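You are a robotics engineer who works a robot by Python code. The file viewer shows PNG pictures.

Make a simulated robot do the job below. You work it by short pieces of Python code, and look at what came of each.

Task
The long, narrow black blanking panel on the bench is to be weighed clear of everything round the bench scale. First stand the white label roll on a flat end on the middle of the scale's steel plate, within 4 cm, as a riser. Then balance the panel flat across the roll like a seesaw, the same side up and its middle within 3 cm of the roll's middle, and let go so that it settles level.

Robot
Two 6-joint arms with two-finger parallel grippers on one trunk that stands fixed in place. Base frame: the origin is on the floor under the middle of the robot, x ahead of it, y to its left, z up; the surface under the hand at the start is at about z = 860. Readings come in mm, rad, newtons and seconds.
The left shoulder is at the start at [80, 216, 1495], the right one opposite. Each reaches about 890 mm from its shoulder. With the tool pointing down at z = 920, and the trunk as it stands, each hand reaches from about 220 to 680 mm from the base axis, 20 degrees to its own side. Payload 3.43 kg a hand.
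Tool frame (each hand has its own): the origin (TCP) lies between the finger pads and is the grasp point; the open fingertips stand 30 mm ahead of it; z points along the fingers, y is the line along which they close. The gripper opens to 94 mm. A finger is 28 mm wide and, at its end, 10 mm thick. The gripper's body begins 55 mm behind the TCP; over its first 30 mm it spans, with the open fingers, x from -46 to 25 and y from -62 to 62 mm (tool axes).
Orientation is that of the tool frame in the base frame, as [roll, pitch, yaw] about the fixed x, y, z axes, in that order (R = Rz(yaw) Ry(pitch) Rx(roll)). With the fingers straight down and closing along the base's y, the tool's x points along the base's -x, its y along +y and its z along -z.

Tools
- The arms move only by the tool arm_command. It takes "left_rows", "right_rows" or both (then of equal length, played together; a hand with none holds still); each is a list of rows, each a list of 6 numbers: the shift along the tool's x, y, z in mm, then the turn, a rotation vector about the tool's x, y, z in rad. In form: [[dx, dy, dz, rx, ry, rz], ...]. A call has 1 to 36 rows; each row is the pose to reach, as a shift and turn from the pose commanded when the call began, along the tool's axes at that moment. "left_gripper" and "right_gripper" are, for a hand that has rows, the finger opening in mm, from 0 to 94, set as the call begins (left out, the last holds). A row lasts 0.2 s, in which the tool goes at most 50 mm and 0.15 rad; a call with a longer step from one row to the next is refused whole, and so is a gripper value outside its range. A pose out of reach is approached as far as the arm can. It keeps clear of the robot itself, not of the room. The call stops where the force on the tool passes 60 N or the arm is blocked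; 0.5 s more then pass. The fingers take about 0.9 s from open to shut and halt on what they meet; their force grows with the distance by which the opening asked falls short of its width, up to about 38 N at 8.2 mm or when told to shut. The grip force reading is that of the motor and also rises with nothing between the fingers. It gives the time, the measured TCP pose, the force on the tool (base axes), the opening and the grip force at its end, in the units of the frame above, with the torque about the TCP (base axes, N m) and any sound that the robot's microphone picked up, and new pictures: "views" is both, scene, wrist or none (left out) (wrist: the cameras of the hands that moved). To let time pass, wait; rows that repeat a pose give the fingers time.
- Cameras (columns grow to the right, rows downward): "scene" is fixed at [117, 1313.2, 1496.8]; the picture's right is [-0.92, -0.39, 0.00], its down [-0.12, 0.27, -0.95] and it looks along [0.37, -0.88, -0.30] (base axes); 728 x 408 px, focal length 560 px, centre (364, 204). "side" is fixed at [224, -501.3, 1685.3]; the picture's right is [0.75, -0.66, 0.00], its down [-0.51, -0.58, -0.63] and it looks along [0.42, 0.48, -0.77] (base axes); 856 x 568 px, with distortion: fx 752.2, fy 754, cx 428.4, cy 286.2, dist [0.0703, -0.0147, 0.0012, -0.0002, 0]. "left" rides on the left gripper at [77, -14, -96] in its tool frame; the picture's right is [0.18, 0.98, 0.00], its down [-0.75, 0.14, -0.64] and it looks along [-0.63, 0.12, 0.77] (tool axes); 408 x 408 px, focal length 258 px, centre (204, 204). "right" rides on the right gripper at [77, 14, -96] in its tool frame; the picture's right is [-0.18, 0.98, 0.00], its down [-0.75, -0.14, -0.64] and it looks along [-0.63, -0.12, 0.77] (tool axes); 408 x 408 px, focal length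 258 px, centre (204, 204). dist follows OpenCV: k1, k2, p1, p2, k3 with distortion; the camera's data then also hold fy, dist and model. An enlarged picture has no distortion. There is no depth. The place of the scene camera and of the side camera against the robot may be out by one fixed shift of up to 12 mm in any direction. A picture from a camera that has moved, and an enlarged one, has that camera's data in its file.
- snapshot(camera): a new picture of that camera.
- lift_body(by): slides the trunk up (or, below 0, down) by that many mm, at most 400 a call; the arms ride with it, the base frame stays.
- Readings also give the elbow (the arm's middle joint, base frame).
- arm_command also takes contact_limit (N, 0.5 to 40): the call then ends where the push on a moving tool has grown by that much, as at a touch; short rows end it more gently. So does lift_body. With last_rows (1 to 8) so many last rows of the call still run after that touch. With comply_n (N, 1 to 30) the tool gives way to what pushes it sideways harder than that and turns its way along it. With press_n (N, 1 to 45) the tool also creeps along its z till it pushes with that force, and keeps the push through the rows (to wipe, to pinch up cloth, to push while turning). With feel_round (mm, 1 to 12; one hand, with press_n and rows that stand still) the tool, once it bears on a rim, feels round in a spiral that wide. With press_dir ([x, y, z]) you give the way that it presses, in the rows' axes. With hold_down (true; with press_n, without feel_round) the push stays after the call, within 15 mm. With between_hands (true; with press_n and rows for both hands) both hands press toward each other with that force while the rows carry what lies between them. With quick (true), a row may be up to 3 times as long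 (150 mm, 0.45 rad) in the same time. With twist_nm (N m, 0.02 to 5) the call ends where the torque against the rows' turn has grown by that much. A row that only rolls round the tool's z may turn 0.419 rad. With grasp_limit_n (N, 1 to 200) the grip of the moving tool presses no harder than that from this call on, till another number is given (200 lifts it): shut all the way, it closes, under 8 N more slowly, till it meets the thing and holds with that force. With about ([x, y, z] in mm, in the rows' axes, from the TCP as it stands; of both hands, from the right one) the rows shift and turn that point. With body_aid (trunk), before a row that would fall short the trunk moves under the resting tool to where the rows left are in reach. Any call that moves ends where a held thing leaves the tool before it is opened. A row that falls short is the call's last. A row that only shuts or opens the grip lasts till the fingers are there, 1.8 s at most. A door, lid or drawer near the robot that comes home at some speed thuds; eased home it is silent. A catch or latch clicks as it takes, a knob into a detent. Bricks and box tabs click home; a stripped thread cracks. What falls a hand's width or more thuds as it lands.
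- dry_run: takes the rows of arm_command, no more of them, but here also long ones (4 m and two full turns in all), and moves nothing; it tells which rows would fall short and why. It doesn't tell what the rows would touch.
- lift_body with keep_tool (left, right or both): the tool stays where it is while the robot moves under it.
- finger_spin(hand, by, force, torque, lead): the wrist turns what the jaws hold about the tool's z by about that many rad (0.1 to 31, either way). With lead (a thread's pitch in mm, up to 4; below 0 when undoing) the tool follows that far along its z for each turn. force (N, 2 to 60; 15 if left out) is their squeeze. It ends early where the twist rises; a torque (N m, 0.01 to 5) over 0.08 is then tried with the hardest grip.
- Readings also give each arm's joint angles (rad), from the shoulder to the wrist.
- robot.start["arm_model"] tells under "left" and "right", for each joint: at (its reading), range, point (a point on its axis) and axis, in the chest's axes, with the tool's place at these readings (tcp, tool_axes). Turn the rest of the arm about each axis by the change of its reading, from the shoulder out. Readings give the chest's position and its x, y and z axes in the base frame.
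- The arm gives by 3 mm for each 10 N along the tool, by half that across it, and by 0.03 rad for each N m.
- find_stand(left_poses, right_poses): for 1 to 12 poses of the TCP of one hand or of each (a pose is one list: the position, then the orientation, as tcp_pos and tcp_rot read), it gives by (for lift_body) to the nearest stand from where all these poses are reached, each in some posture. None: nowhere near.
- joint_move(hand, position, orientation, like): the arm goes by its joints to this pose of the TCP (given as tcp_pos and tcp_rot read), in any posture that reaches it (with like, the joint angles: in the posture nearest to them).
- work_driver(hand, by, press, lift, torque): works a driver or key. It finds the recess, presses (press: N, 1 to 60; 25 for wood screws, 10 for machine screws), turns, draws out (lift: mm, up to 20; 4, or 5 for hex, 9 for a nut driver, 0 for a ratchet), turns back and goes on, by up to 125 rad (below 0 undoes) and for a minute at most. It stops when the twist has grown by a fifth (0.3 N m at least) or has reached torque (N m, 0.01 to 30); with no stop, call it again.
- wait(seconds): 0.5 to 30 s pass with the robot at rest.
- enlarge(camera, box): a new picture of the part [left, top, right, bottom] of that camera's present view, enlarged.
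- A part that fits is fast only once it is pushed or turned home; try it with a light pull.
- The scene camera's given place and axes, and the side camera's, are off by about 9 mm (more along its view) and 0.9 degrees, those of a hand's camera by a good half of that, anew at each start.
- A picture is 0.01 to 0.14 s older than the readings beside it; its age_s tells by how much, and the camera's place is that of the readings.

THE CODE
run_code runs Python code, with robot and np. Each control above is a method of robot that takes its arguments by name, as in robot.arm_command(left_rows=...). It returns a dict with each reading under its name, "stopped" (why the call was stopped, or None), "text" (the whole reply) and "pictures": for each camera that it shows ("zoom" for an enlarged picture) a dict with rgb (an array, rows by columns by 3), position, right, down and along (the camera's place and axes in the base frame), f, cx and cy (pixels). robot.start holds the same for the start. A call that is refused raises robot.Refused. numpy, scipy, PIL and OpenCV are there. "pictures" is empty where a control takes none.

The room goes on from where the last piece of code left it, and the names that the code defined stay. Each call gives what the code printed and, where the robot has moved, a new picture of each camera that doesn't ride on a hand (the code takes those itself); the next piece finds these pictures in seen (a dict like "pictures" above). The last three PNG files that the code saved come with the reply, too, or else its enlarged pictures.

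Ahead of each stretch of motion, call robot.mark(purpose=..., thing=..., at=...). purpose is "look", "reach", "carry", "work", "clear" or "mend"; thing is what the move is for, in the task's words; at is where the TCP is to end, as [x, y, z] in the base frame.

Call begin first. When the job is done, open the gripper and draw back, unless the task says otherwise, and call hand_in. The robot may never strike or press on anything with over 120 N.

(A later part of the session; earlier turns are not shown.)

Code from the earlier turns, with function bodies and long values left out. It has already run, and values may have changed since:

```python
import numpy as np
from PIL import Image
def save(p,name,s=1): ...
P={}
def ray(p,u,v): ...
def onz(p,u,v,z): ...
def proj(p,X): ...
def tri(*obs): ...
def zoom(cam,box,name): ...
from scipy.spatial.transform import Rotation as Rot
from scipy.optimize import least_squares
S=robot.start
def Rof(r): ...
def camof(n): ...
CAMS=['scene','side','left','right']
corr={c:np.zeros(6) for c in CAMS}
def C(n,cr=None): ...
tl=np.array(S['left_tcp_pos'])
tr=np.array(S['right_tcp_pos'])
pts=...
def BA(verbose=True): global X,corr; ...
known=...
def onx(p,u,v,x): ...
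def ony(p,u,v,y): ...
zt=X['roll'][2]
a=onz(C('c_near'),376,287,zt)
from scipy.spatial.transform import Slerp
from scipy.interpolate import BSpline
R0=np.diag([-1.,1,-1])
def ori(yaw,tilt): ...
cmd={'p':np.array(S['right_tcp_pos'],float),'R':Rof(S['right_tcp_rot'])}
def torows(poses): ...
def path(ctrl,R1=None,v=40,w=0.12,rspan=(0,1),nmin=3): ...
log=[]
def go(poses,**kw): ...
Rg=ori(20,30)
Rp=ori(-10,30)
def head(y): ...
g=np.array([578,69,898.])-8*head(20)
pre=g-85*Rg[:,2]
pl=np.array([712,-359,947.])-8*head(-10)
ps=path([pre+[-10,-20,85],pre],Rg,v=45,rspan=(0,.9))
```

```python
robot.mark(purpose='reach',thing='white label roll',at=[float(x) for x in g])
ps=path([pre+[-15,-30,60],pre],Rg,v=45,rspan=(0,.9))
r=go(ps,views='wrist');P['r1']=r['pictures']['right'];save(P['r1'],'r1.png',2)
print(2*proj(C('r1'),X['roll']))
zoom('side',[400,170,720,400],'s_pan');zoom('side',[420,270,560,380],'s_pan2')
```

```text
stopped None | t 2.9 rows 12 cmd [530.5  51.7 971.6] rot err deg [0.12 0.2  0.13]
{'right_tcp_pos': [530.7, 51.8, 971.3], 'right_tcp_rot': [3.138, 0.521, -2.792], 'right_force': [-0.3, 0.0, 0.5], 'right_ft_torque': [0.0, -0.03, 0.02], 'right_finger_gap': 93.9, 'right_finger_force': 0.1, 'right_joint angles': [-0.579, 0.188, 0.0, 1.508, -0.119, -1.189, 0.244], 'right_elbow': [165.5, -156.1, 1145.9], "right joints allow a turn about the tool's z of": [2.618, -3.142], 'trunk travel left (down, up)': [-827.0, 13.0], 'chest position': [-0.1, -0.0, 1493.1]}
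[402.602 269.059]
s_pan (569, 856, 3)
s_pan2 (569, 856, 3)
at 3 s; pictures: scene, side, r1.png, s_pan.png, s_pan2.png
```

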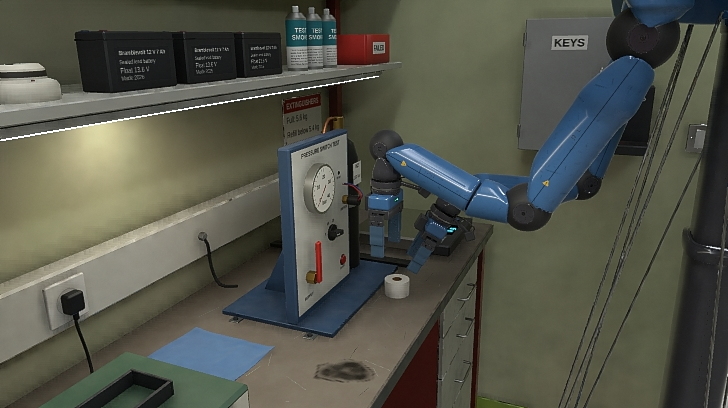

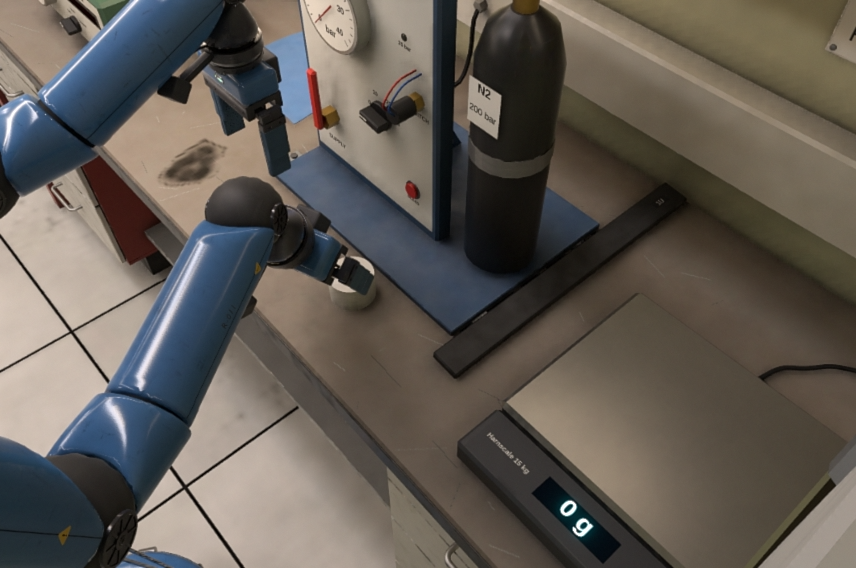

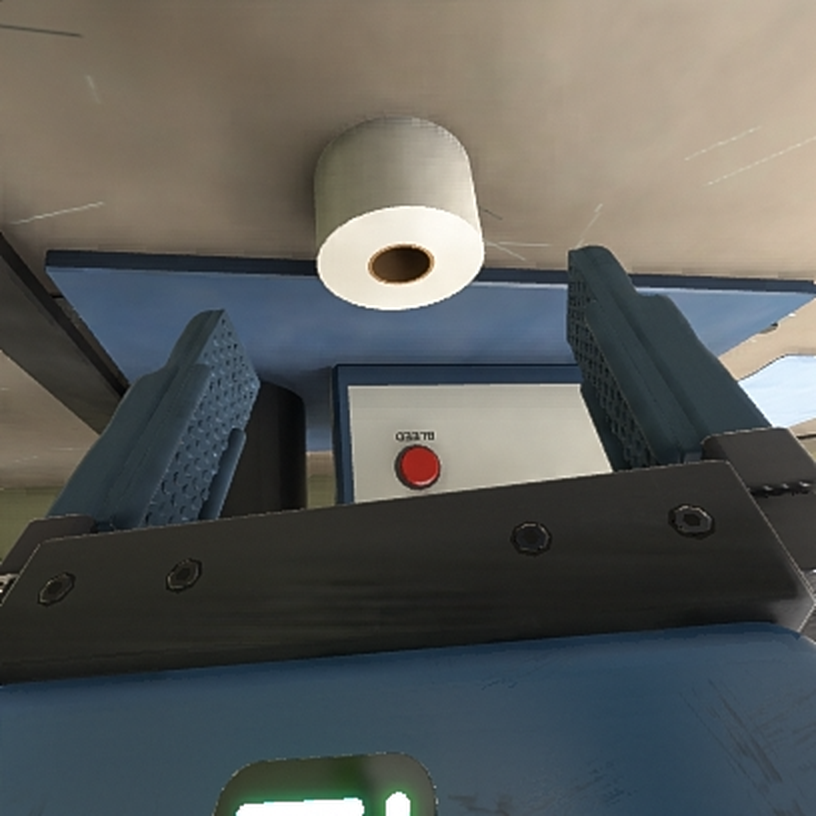

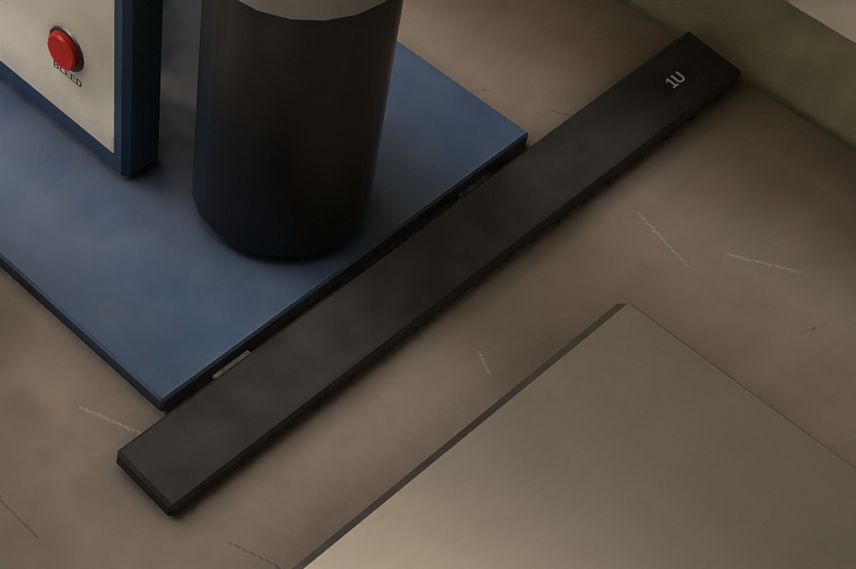

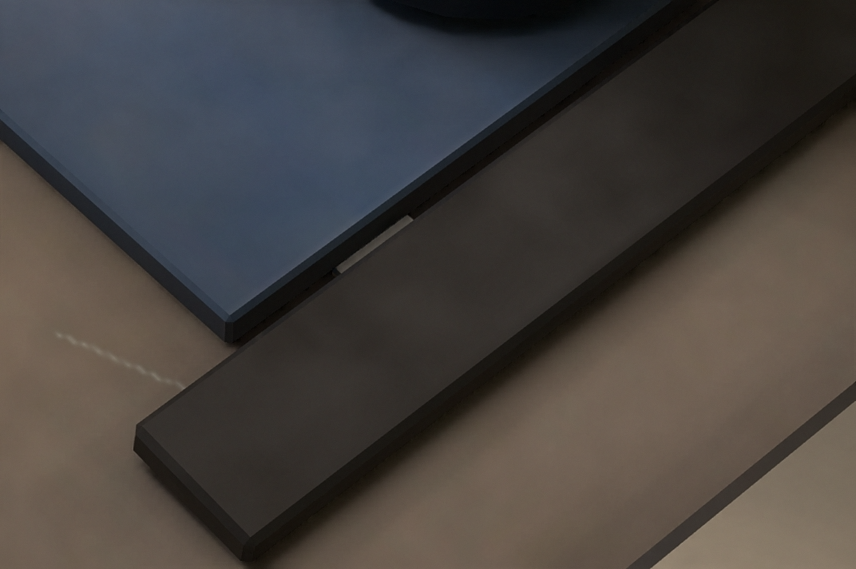

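```python
P['s_all']=seen['side']
zoom('right',[0,100,100,200],'r_gap');save(P['r_gap'],'r_gap.png',2)
zoom('side',[540,170,700,290],'s_pan3')
zoom('scene',[360,240,440,285],'c_pan')
for n in('s_pan3','c_pan'):
    Image.fromarray((255*(P[n]['rgb']/255.)**.55).astype('uint8')).save(n+'.png')
```

```text
r_gap (408, 408, 3)
s_pan3 (569, 856, 3)
c_pan (408, 728, 3)
at 3 s; pictures: r_gap.png, s_pan3.png, c_pan.png
```

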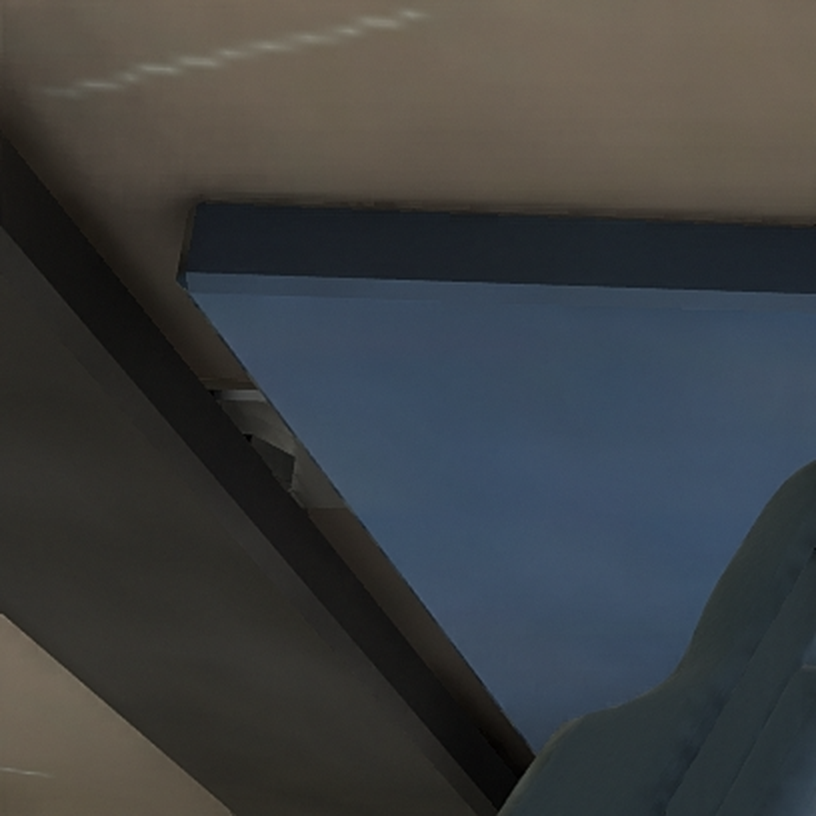

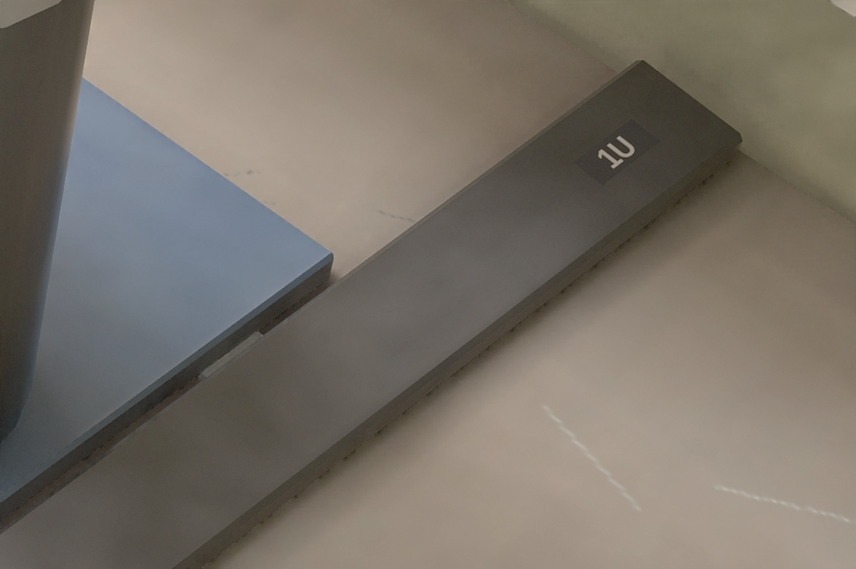

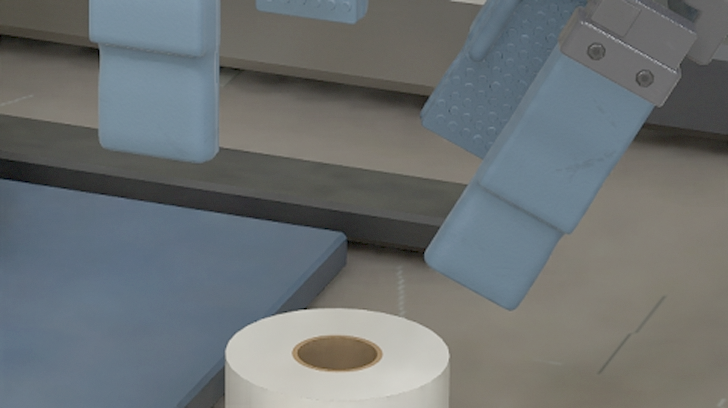

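```python
t1=np.array(r['right_tcp_pos']);R1=Rof(r['right_tcp_rot'])
known+=[('c_pan',t1+R1@[14,57,30],515,314),('c_pan',t1+R1@[-14,57,30],421,261),('c_pan',t1+R1@[-14,-47,30],418,123)]
pts['roll'].append(('r1',200.5,132))
pts['bleed'].append(('r1',210,233.5))
pts['face_lr'].append(('r1',174,193))
pts['basefr']=[('r_gap',99,145.5),('s_pan2',229,315),('c_pan',341,232)]
pts['scr1'].append(('r1',301,102))
pts['scr2']=[('r_gap',214,6.5),('s_pan2',54,333)]
pts['pan_nr'].append(('s_pan2',249,536))
pts['pan_nl']=[('s_pan2',148,428),('c_near',466,173)]
pts['pl_nl'].append(('s_all',508,403))
BA()
zt=X['pan_nr'][2]
print([onz(C('s_pan2'),u,v,zt).round(1) for u,v in[(148,428),(249,536)]],[onz(C('s_pan3'),u,v,zt).round(1) for u,v in[(643,60),(740,133)]])
print('side',[onx(C('s_pan2'),u,v,587).round(1) for u,v in[(137,425),(133,448),(243,541),(243,562)]])
print('plate fl',onz(C('s_pan'),628,304,908))
```

```text
cost 21.23372522299718
scene [ -7.9  -5.  -12.1] [ 0.45 -0.71 -0.09]
side [-2.9 -0.8  6.6] [-0.15 -0.08  0.47]
left [ 1.2 -2.2 15.3] [ 0.3  -0.06  0.59]
right [ 1.8  1.6 -1.7] [-0.3   0.23  0.01]
roll [577.8  68.8 897.8] [0.3, 0.5, 0.4, 0.8]
d1 [ 534.  -309.2  899.3] [0.8, 0.7, 0.2]
d2 [ 563.2 -309.2  898.5] [0.7, 0.6, 0.1]
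d3 [ 534.1 -408.6  899.3] [0.0, 0.2, 0.2]
d4 [ 563.6 -408.5  898.3] [0.2, 0.4, 0.3]
bolt [679.2 353.5 864.1] [0.0, 0.0]
cloth [727.2 421.7 859.9] [0.1, 0.1]
basefl [629.4 338.4 867.4] [0.0, 0.0]
face_ll [718.7 330.  887.8] [0.1, 0.2, 0.2]
face_lr [718.2  61.1 887.2] [0.5, 0.0, 0.6]
bleed [715.1 101.1 942.7] [0.3, 0.3, 0.0]
lever [ 690.4  280.5 1056.6] [0.1, 0.1]
led [ 720.2  111.  1177.4] [0.4, 0.4]
n2a [ 727.9  -41.7 1176.4] [0.6, 0.6]
n2b [ 727.9  -42.  1116.3] [0.1, 0.1]
pan_nr [ 589.3 -129.7  869.2] [1.0, 1.3, 0.8]
pl_nl [ 590.2 -216.3  907.5] [0.7, 0.0, 0.7]
pl_nr [ 589.3 -502.5  907. ] [0.0, 0.0]
tare [ 555.5 -458.1  903.2] [0.4, 0.4]
pan_fl [1066.1  -90.2  870.4] [0.1, 0.1]
scr1 [580.  165.7 858.9] [0.2, 0.4, 0.3]
basefr [630.1 -76.7 869.2] [0.9, 0.3, 0.8]
scr2 [598.5 -45.  857.3] [0.0, 0.0]
pan_nl [589.6 -91.4 873.9] [0.1, 0.1]
[array([591.5, -89.1, 869.2]), array([ 588.8, -129.2,  869.2])] [array([1068.3,  -89.7,  869.2]), array([1063.9, -131.4,  869.2])]
side [array([587. , -90.1, 876.1]), array([587. , -88.6, 864.2]), array([ 587. , -129. ,  868.5]), array([ 587. , -129.3,  859.2])]
plate fl [ 835.411 -216.132  908.   ]
at 3 s; pictures: none, as the robot has not moved
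```

```python
g=np.array([577.8,68.8,897.5])-8*head(20)
robot.mark(purpose='reach',thing='white label roll',at=[float(x) for x in g])
r=go(path([g],v=25),right_gripper=86)
r=go([(g,Rg)],right_gripper=0,grasp_limit_n=18,views='wrist');P['r2']=r['pictures']['right'];save(P['r2'],'r2.png',2)
```

```text
stopped None | t 4.3 rows 5 cmd [570.3  66.1 897.5] rot err deg [0.08 0.31 0.13]
{'right_tcp_pos': [570.3, 63.7, 897.4], 'right_tcp_rot': [3.138, 0.519, -2.792], 'right_force': [-0.4, -0.1, -0.1], 'right_ft_torque': [0.0, -0.03, -0.01], 'right_finger_gap': 85.9, 'right_finger_force': 0.1, 'right_joint angles': [-0.555, 0.347, 0.0, 1.051, -0.127, -0.888, 0.26], 'right_elbow': [214.2, -131.5, 1166.5], "right joints allow a turn about the tool's z of": [2.618, -3.142], 'trunk travel left (down, up)': [-827.0, 13.0], 'chest position': [0.3, 0.3, 1493.1]}
stopped None | t 6.7 rows 1 cmd [570.3  66.1 897.5] rot err deg [0.25 0.13 0.13]
{'right_tcp_pos': [571.1, 63.7, 898.8], 'right_tcp_rot': [3.136, 0.523, -2.793], 'right_force': [1.1, 0.4, 2.8], 'right_mean force': [0.0, -0.1, 1.12], 'right_ft_torque': [-0.04, 0.04, -0.03], 'right_finger_gap': 63.7, 'right_finger_force': 18.2, 'right_joint angles': [-0.555, 0.347, 0.0, 1.054, -0.129, -0.89, 0.26], 'right_elbow': [214.2, -131.5, 1166.5], "right joints allow a turn about the tool's z of": [2.618, -3.142], 'trunk travel left (down, up)': [-827.0, 13.0], 'chest position': [-0.1, 0.2, 1493.1]}
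at 7 s; pictures: scene, side, r2.png
```

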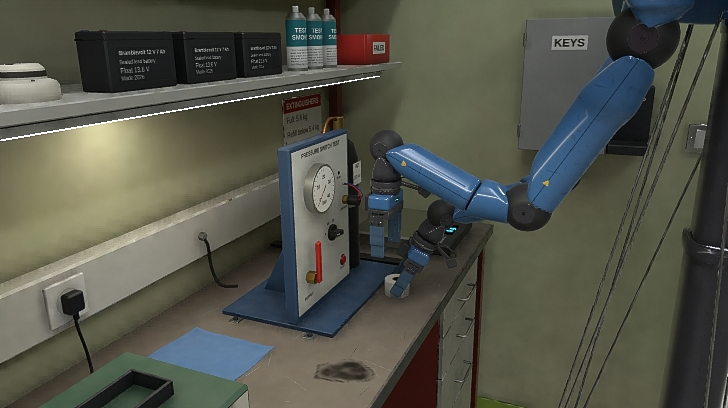

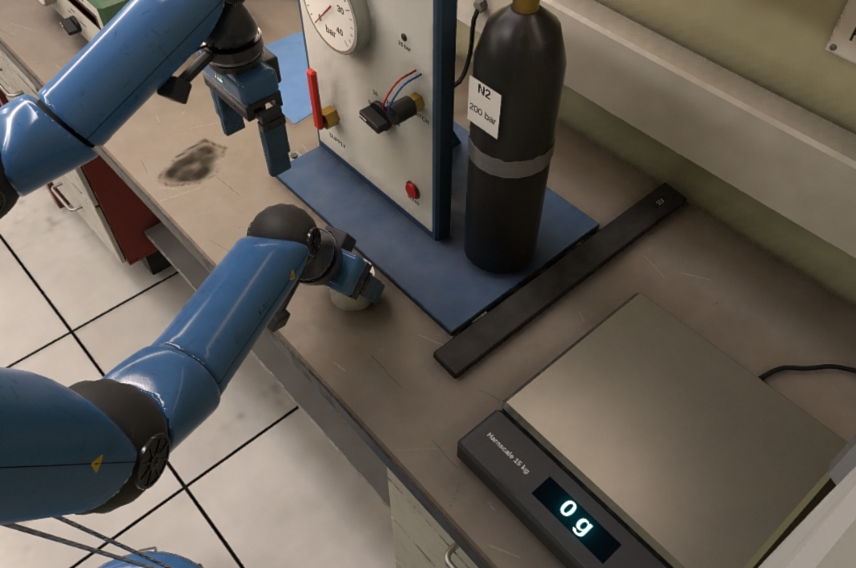

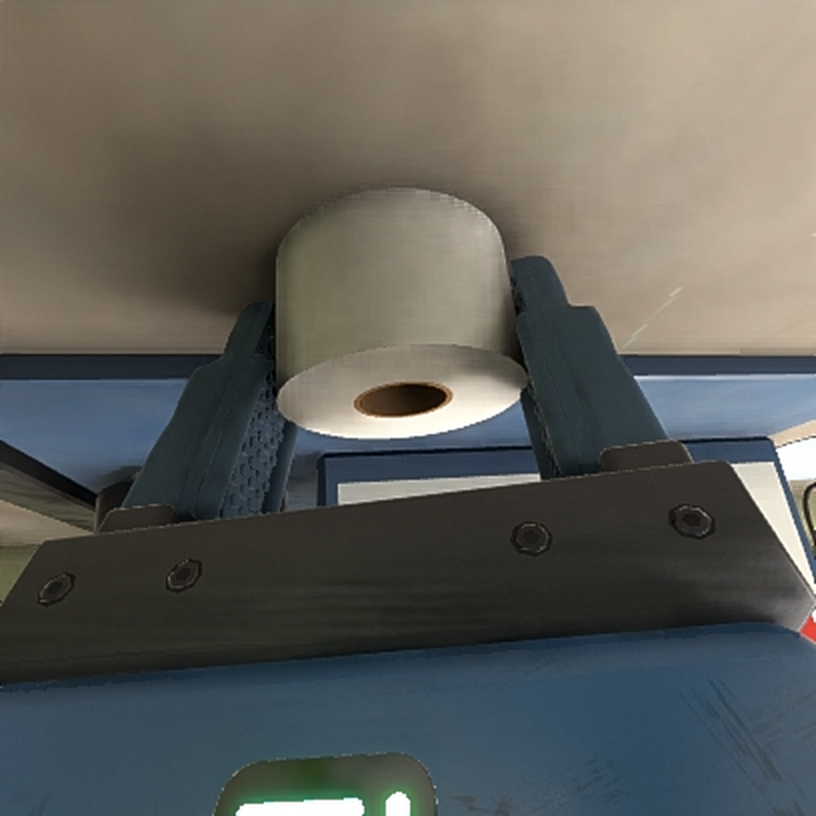

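```python
pc=np.array([712.5,-359.3,907.5])
pl=np.array([pc[0],pc[1],947.5])-8*head(-10)
robot.mark(purpose='carry',thing='white label roll',at=[float(x) for x in pl])
ps=path([g+[-3,-8,90],[615,-190,1005],pl+[0,0,55],pl+[0,0,6]],Rp,v=42,rspan=(.1,.85))
print(robot.dry_run(right_rows=torows(ps))['text'])
r=go(ps)
if not r['stopped']:
    r=go([(pl+[0,0,6-1.5*i],Rp) for i in range(1,8)],contact_limit=3,views='wrist');P['r3']=r['pictures']['right'];save(P['r3'],'r3.png',2)
    print(r['text'])
    zoom('scene',[360,185,470,255],'c_pl')
```

```text
every row is in reach
stopped None | t 10.5 rows 17 cmd [ 704.6 -357.9  953.5] rot err deg [0.13 0.01 0.01]
{'right_tcp_pos': [705.0, -358.2, 952.6], 'right_tcp_rot': [3.139, 0.523, 2.966], 'right_force': [-0.1, -0.6, -0.8], 'right_ft_torque': [0.04, 0.02, 0.02], 'right_finger_gap': 63.9, 'right_finger_force': 18.3, 'right_joint angles': [0.234, 0.579, 0.0, 0.85, 0.04, -0.909, -0.077], 'right_elbow': [303.2, -271.2, 1212.1], "right joints allow a turn about the tool's z of": [2.967, -2.793], 'trunk travel left (down, up)': [-827.0, 13.0], 'chest position': [0.2, -0.1, 1493.1]}
stopped stopped in row 6 (right hand): the force on the tool changed by as much as was asked; the commanded pose now lies on the row's line, as far along as the tool got | t 12.2 rows 7 cmd [ 707.3 -358.4  949.1] rot err deg [0. 0. 0.]
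{'right_tcp_pos': [707.3, -358.4, 949.1], 'right_tcp_rot': [3.14, 0.525, 2.967], 'right_force': [0.2, 0.2, 1.4], 'right_ft_torque': [0.04, -0.01, 0.0], 'right_finger_gap': 63.9, 'right_finger_force': 18.5, 'right_joint angles': [0.234, 0.593, 0.0, 0.813, 0.04, -0.885, -0.077], 'right_elbow': [307.2, -270.2, 1215.5], "right joints allow a turn about the tool's z of": [2.967, -2.793], 'trunk travel left (down, up)': [-827.0, 13.0], 'chest position': [0.1, 0.1, 1493.0], 'stopped in row 6 (right hand)': "the force on the tool changed by as much as was asked; the commanded pose now lies on the row's line, as far along as the tool got"}
time_s: 12.2
left_tcp_pos: [552.8, 212.8, 1068.1]
left_tcp_rot: [-3.14, -0.001, 3.141]
left_force: [0.1, 0.0, 0.2]
left_ft_torque: [0.0, 0.0, -0.01]
left_finger_gap: 94.0
left_finger_force: 0.1
left_joint angles: [-0.007, 0.382, 0.0, 1.628, 0.0, -2.009, 0.007]
left_elbow: [249.4, 214.4, 1174.6]
right_tcp_pos: [707.3, -358.4, 949.1]
right_tcp_rot: [3.14, 0.525, 2.967]
right_force: [0.2, 0.2, 1.4]
right_ft_torque: [0.04, -0.01, 0.0]
right_finger_gap: 63.9
right_finger_force: 18.5
right_joint angles: [0.234, 0.593, 0.0, 0.813, 0.04, -0.885, -0.077]
right_elbow: [307.2, -270.2, 1215.5]
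right joints allow a turn about the tool's z of: [2.967, -2.793]
trunk travel left (down, up): [-827.0, 13.0]
chest position: [0.1, 0.1, 1493.0]
chest axes: [[1.0, 0.0, -0.0002], [0.0, 1.0, 0.0], [0.0002, 0.0, 1.0]]
stopped in row 6 (right hand): the force on the tool changed by as much as was asked; the commanded pose now lies on the row's line, as far along as the tool got
c_pl (408, 728, 3)
at 12 s; pictures: scene, side, r3.png, c_pl.png
```

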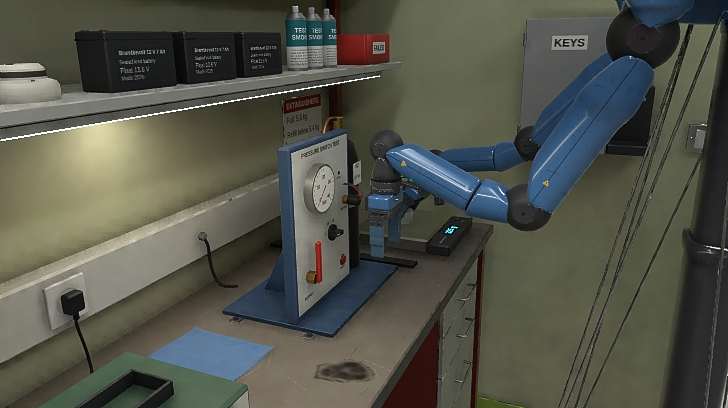

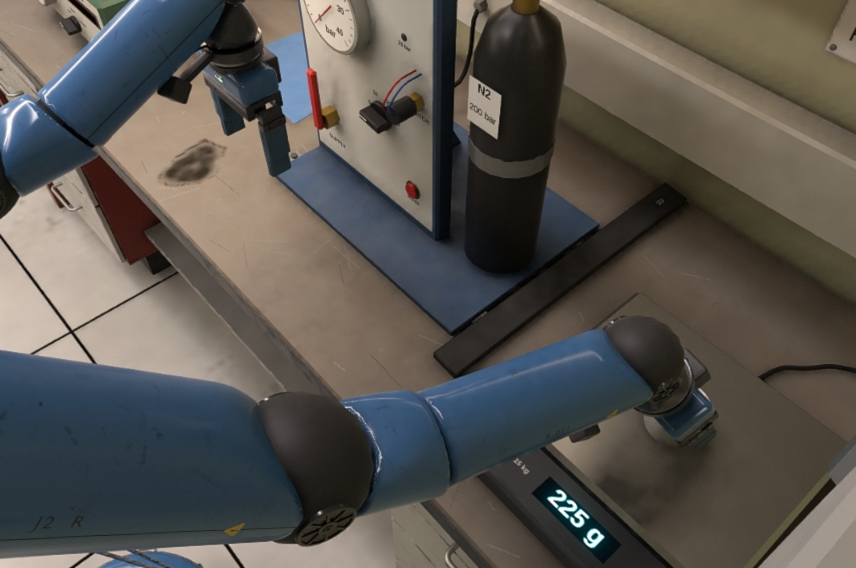

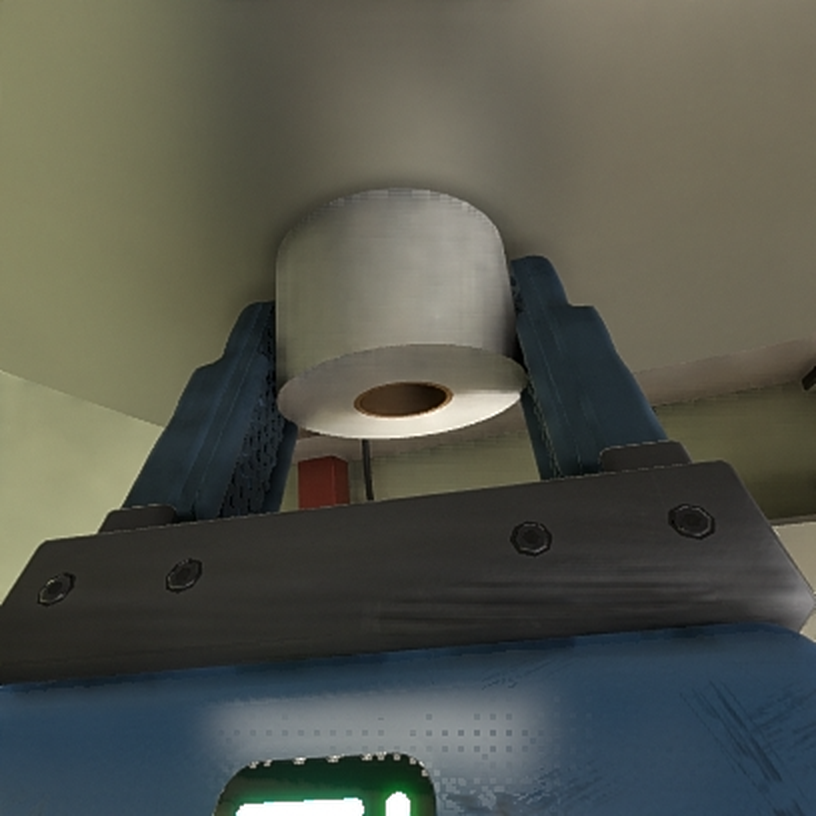

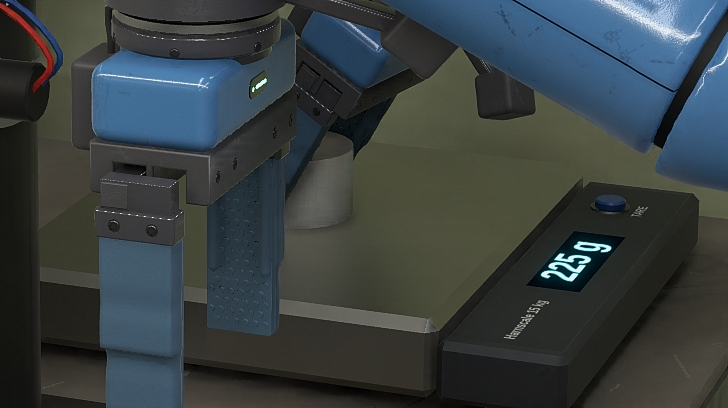

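```python
cmd['p']=np.array([pl[0],pl[1],949.1]);cmd['R']=Rp
Rq=ori(0,16)
e=np.array([600.5,-109.5,893.5]);epre=e-45*Rq[:,2]
e2=e+[-185,-24,0];m=np.array([636,-134,893.]);fin=np.array([709,-359,983.])
print(robot.dry_run(right_rows=torows([(epre,Rq),(e,Rq),(e2,Rq),(m,Rq),(m+[0,0,110],Rq),(fin+[0,0,20],Rq),(fin,Rq),(fin-[0,0,5],Rq)]))['text'])
up=cmd['p']-62*Rp[:,2]
robot.mark(purpose='clear',thing='white label roll',at=[float(x) for x in up])
r=go([(cmd['p'],Rp)],right_gripper=82)
if r['right_finger_gap']>76:
    robot.mark(purpose='reach',thing='black blanking panel',at=[float(x) for x in e])
    ps=path([cmd['p']-80*Rp[:,2],[600,-150,1010],epre],Rq,v=42,rspan=(.15,.9))
    r=go(ps,views='wrist');P['r4']=r['pictures']['right'];save(P['r4'],'r4.png',2)
    zoom('side',[600,340,750,440],'s_roll2');zoom('scene',[360,200,470,275],'c_4')
```

```text
every row is in reach
stopped None | t 13.2 rows 1 cmd [ 704.6 -357.9  949.1] rot err deg [0.14 0.07 0.07]
{'right_tcp_pos': [705.5, -358.6, 948.5], 'right_tcp_rot': [3.139, 0.522, 2.967], 'right_force': [-0.3, -0.2, 0.1], 'right_mean force': [0.08, -0.13, 0.2], 'right_ft_torque': [-0.01, 0.01, 0.03], 'right_finger_gap': 81.8, 'right_finger_force': 0.1, 'right_joint angles': [0.234, 0.59, 0.0, 0.817, 0.042, -0.885, -0.077], 'right_elbow': [306.8, -271.5, 1216.8], "right joints allow a turn about the tool's z of": [2.967, -2.793], 'trunk travel left (down, up)': [-827.0, 13.0], 'chest position': [0.1, -0.0, 1493.1]}
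stopped None | t 15.7 rows 11 cmd [ 588.1 -109.5  936.8] rot err deg [-0.02  0.24  0.26]
{'right_tcp_pos': [588.3, -110.0, 935.2], 'right_tcp_rot': [3.142, 0.275, -3.137], 'right_force': [-0.2, -0.1, 0.3], 'right_ft_torque': [0.0, 0.01, 0.02], 'right_finger_gap': 81.8, 'right_finger_force': 0.0, 'right_joint angles': [-0.23, 0.312, 0.0, 1.286, -0.065, -1.33, 0.232], 'right_elbow': [223.3, -181.0, 1160.6], "right joints allow a turn about the tool's z of": [2.618, -3.142], 'trunk travel left (down, up)': [-827.0, 13.0], 'chest position': [0.2, 0.1, 1493.1]}
s_roll2 (569, 856, 3)
c_4 (408, 728, 3)
at 16 s; pictures: scene, side, r4.png, s_roll2.png, c_4.png
```

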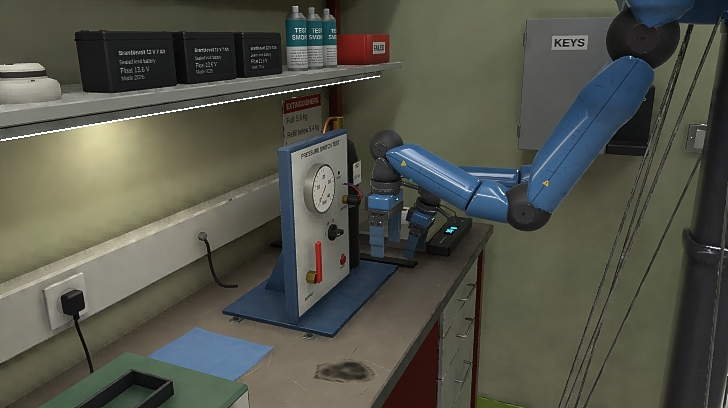

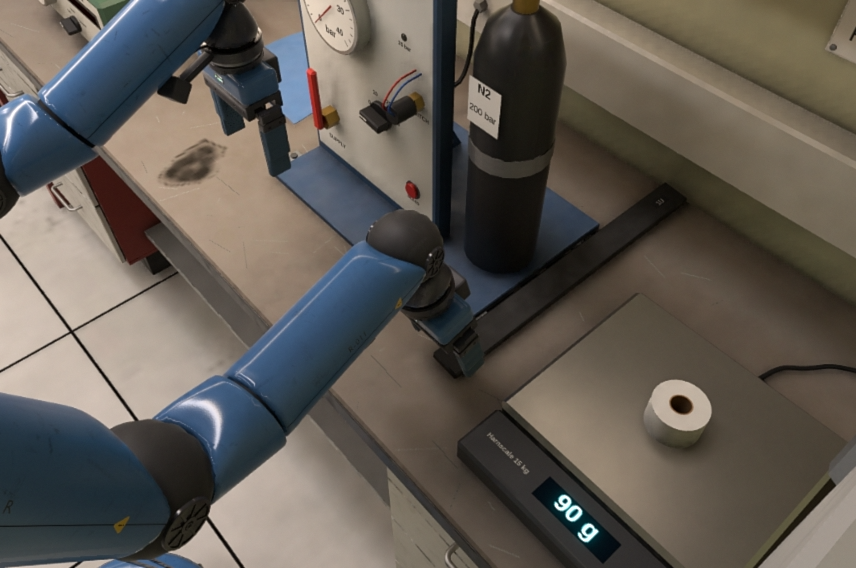

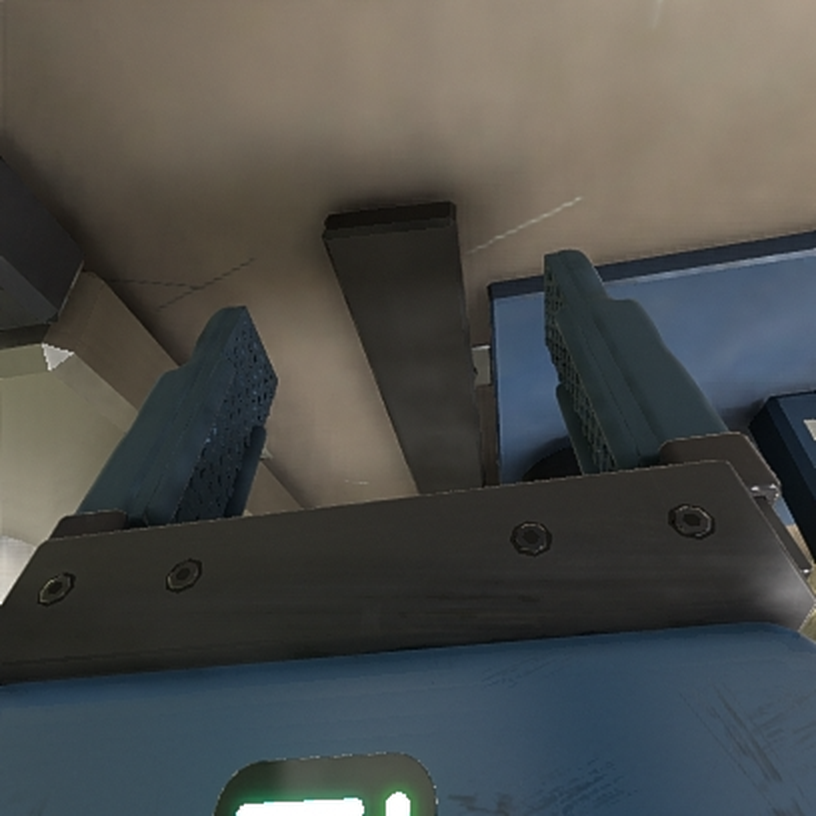

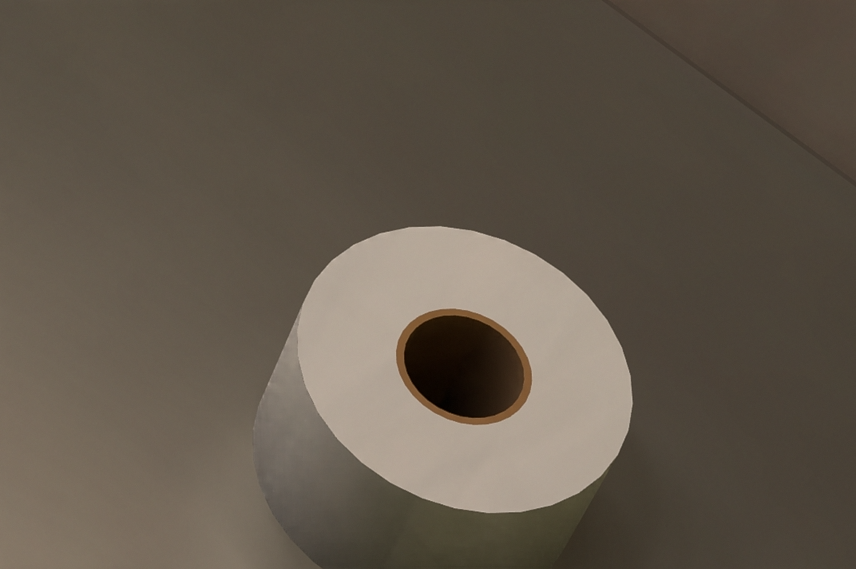

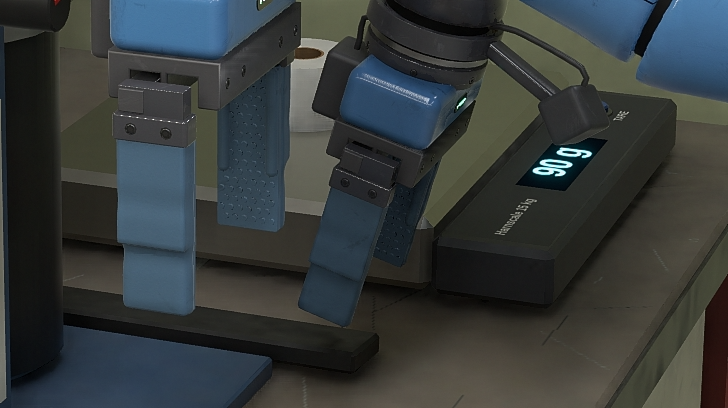

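```python
def bright(n,s=1,gm=.55):
    im=Image.fromarray((255*(P[n]['rgb']/255.)**gm).astype('uint8'));im.resize((int(im.width*s),int(im.height*s)),Image.LANCZOS).save(n+'.png')
zoom('right',[150,70,260,180],'r_end');bright('r_end',2)
zoom('scene',[380,240,430,275],'c_end');bright('c_end')
print('roll on plate',tri((C('s_roll2'),464,367),(C('c_4'),305,53)),onz(C('s_roll2'),464,367,947.5))
print('scr2',tri((C('r4'),290.5,99),(C('s_pan2'),54,333),(C('r_gap'),214,6.5)))
```

```text
r_end (408, 408, 3)
c_end (408, 728, 3)
roll on plate (array([ 712.3, -358.6,  946.9]), [0.3, 0.3]) [ 712.265 -358.655  947.5  ]
scr2 (array([598.8, -45.2, 857.2]), [0.5, 0.3, 0.2])
at 16 s; pictures: r_end.png, c_end.png
```

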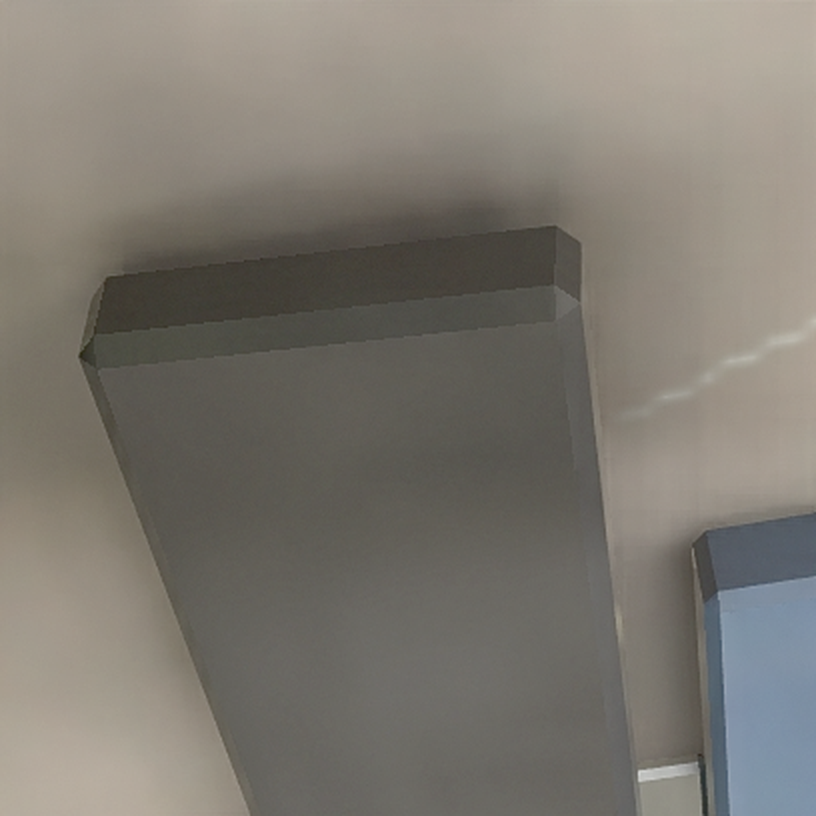

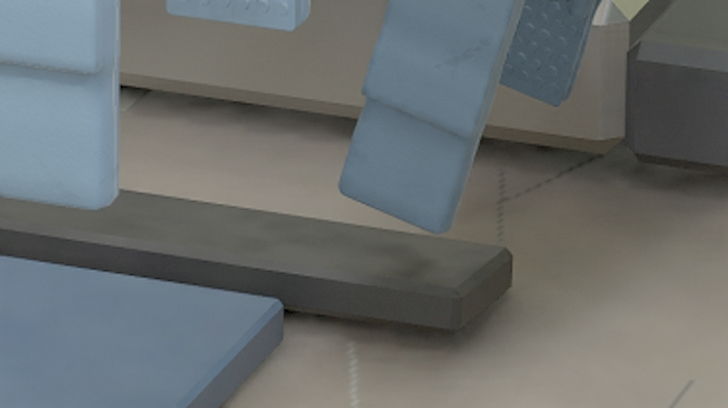

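```python
t4=np.array(r['right_tcp_pos']);R4=Rof(r['right_tcp_rot'])
known+=[('c_end',t4+R4@[14,51,30],443,238),('c_end',t4+R4@[-14,51,30],335,194),('c_end',t4+R4@[14,-41,30],559,108)]
pts['pan_nr']=[('r_end',49,184.5),('s_pan2',249,536),('r_panel',339,73),('c_end',502,247)]
pts['pan_nl']=[('r_end',277.5,160),('s_pan2',148,428),('c_end',455,288)]
pts['pan_nl_mid']=[('r_end',277.5,142.5),('s_pan2',143,433),('c_end',463,297)]
pts['pan_nl_low']=[('r_end',278,112.5),('c_end',463,326)]
pts['pan_nr_low']=[('r_end',52.5,138.5),('c_end',512,285),('s_pan2',243,562)]
del pts['pan_nl_mid']
pts['scr2'].append(('r4',290.5,99));pts['basefr'].append(('r_end',360,305));pts['pl_nl'].append(('r4',25,183.5))
pts['roll2']=[('s_roll2',464,367),('c_4',305,53)]
pts['scr3']=[('r4',99,143.5),('c_end',501,201),('r_panel',200,130)]
BA()
for nm,pp in(('e',e),):
    print([ (pp+Rq@[x,0,30]).round(1) for x in(14,-14)])
```

```text
cost 27.03712686981474
scene [ -7.3  -2.6 -11.8] [ 0.56 -0.73 -0.01]
side [-3.8 -0.   6.3] [-0.09 -0.01  0.41]
left [ 1.2 -2.3 15.2] [ 0.21 -0.07  0.56]
right [ 1.9  2.7 -2. ] [-0.19  0.21 -0.15]
roll [578.   68.7 898.1] [0.2, 0.5, 0.4, 0.6]
d1 [ 534.2 -309.4  899.9] [0.9, 0.6, 0.3]
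d2 [ 563.5 -309.5  899.2] [0.8, 0.5, 0.3]
d3 [ 534.4 -408.9  900.1] [0.2, 0.2, 0.3]
d4 [ 563.9 -408.8  899. ] [0.4, 0.5, 0.1]
bolt [679.5 353.4 864.4] [0.0, 0.0]
cloth [727.4 421.6 860.3] [0.1, 0.1]
basefl [629.6 338.3 867.7] [0.1, 0.1]
face_ll [718.9 330.  888.2] [0.1, 0.3, 0.2]
face_lr [718.5  61.  887.8] [0.5, 0.1, 0.5]
bleed [715.2 101.1 943.2] [0.3, 0.3, 0.1]
lever [ 690.4  280.5 1056.9] [0.1, 0.1]
led [ 719.9  111.1 1177.9] [0.4, 0.4]
n2a [ 727.7  -41.7 1176.9] [0.5, 0.5]
n2b [ 727.8  -42.  1116.9] [0.0, 0.0]
pan_nr [ 588.9 -130.4  870.2] [0.3, 0.7, 1.0, 1.1]
pl_nl [ 590.2 -216.4  907.6] [0.8, 0.6, 0.7, 1.1]
pl_nr [ 589.7 -502.6  908. ] [0.1, 0.1]
tare [ 556.  -458.4  904. ] [0.4, 0.4]
pan_fl [1066.3  -90.4  871.8] [0.0, 0.0]
scr1 [580.2 165.7 859. ] [0.1, 0.4, 0.4]
basefr [630.5 -77.2 869.8] [0.8, 0.2, 0.7, 0.4]
scr2 [598.8 -45.6 858.1] [0.2, 0.2, 0.3]
pan_nl [589.2 -91.3 874.4] [0.7, 0.6, 0.3]
pan_nl_low [586.  -89.5 865.7] [0.2, 0.2]
pan_nr_low [ 586.7 -129.8  860.7] [0.4, 0.3, 0.2]
roll2 [ 712.5 -358.8  947.9] [0.1, 0.1]
scr3 [ 609.4 -189.1  857.3] [0.6, 0.5, 0.3]
[array([ 595.3, -109.5,  860.8]), array([ 622.2, -109.5,  868.5])]
at 16 s; pictures: none, as the robot has not moved
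```

```python
e=np.array([599.5,-110.3,893.8])
robot.mark(purpose='reach',thing='black blanking panel',at=[float(x) for x in e])
r=go(path([e],v=13),right_gripper=64)
if not r['stopped'] and abs(r['right_force'][2])<4:
    r=go([(e,Rq)],right_gripper=0,grasp_limit_n=22,views='wrist');P['r5']=r['pictures']['right'];bright('r5',2,.7)
zoom('scene',[380,240,430,275],'c_end2');bright('c_end2')
```

```text
stopped None | t 17.2 rows 5 cmd [ 599.5 -110.3  893.8] rot err deg [0.09 0.24 0.23]
{'right_tcp_pos': [601.1, -110.0, 893.5], 'right_tcp_rot': [3.14, 0.275, -3.138], 'right_force': [1.2, 0.4, -0.8], 'right_ft_torque': [0.0, 0.01, 0.01], 'right_finger_gap': 65.8, 'right_finger_force': 0.0, 'right_joint angles': [-0.222, 0.374, 0.0, 1.061, -0.065, -1.164, 0.236], 'right_elbow': [242.4, -177.0, 1172.4], "right joints allow a turn about the tool's z of": [2.618, -3.142], 'trunk travel left (down, up)': [-827.0, 13.0], 'chest position': [0.3, 0.2, 1493.1]}
stopped None | t 18.3 rows 1 cmd [ 599.5 -110.3  893.8] rot err deg [0.03 0.24 0.22]
{'right_tcp_pos': [601.2, -110.4, 893.5], 'right_tcp_rot': [3.141, 0.275, -3.138], 'right_force': [-0.2, 0.3, 0.0], 'right_mean force': [0.01, -0.1, -0.06], 'right_ft_torque': [0.0, -0.01, 0.0], 'right_finger_gap': 44.4, 'right_finger_force': 14.5, 'right_joint angles': [-0.222, 0.374, 0.0, 1.059, -0.065, -1.166, 0.234], 'right_elbow': [243.3, -178.9, 1169.9], "right joints allow a turn about the tool's z of": [2.618, -3.142], 'trunk travel left (down, up)': [-827.0, 13.0], 'chest position': [0.3, 0.2, 1493.1]}
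c_end2 (408, 728, 3)
at 18 s; pictures: scene, side, r5.png, c_end2.png
```

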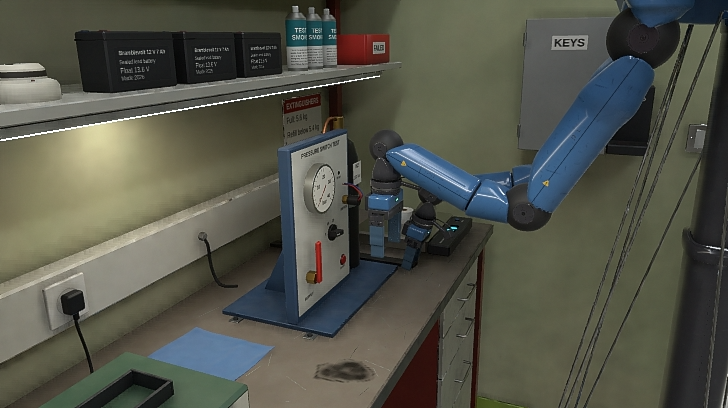

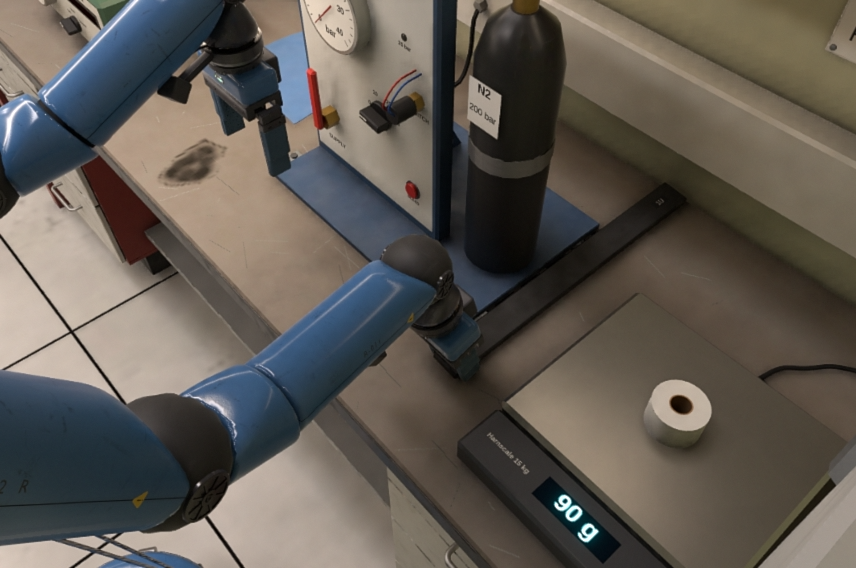

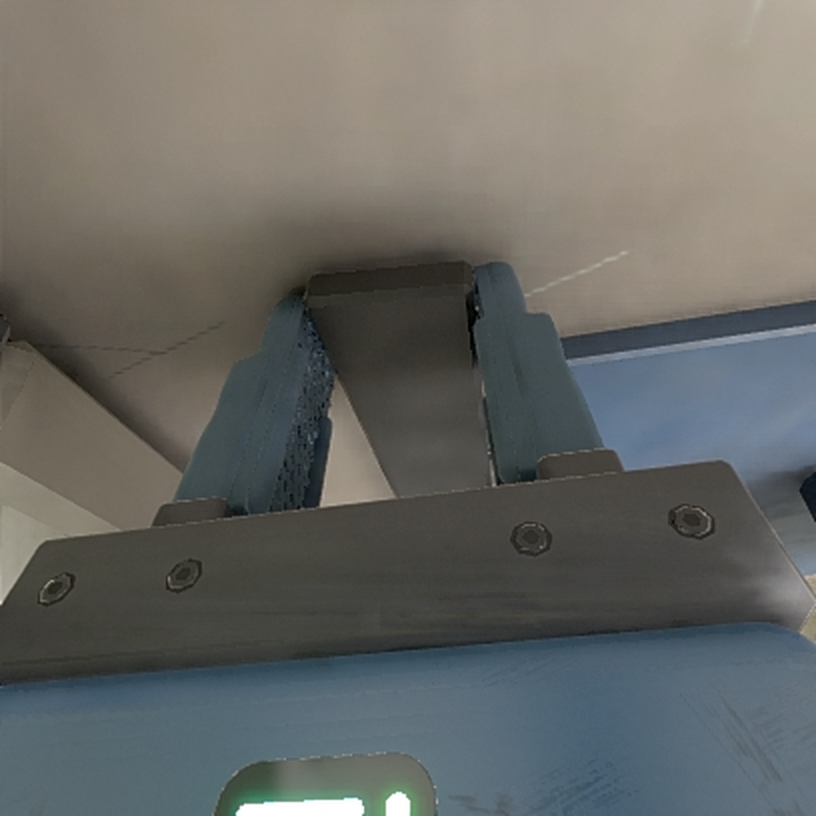

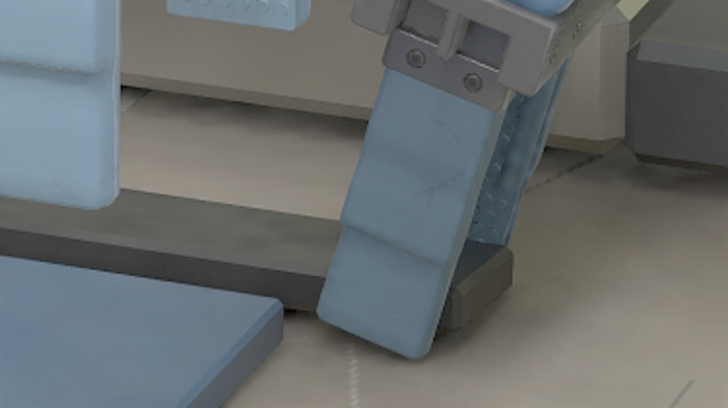

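```python
e2=e+[-185,-27,0.5]
robot.mark(purpose='work',thing='black blanking panel',at=[float(x) for x in e2])
ps=path([e+[-40,-20,3],e+[-120,-27,2.5],e2],v=26)
r=go(ps,views='wrist');P['r6']=r['pictures']['right'];bright('r6',2,.7)
zoom('side',[400,220,640,380],'s_6');bright('s_6',1,.7)
zoom('scene',[350,225,500,310],'c_6');bright('c_6',1,.7)
```

```text
stopped stopped in row 9 (right hand): the held thing left the tool; the commanded pose is now the measured one | t 20.5 rows 10 cmd [ 421.7 -138.7  894.1] rot err deg [0. 0. 0.]
{'right_tcp_pos': [421.7, -138.7, 894.1], 'right_tcp_rot': [-3.139, 0.278, -3.14], 'right_force': [-0.4, -0.3, 0.9], 'right_ft_torque': [0.0, 0.04, 0.01], 'right_finger_gap': 32.3, 'right_finger_force': 0.0, 'right_joint angles': [-0.262, -0.161, 0.0, 1.721, -0.073, -1.293, 0.267], 'right_elbow': [59.5, -221.1, 1132.5], "right joints allow a turn about the tool's z of": [2.618, -3.142], 'trunk travel left (down, up)': [-827.0, 13.0], 'chest position': [-0.4, -0.0, 1493.1], 'stopped in row 9 (right hand)': 'the held thing left the tool; the commanded pose is now the measured one'}
s_6 (569, 856, 3)
c_6 (408, 728, 3)
at 22 s; pictures: scene, side, r6.png, s_6.png, c_6.png
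```

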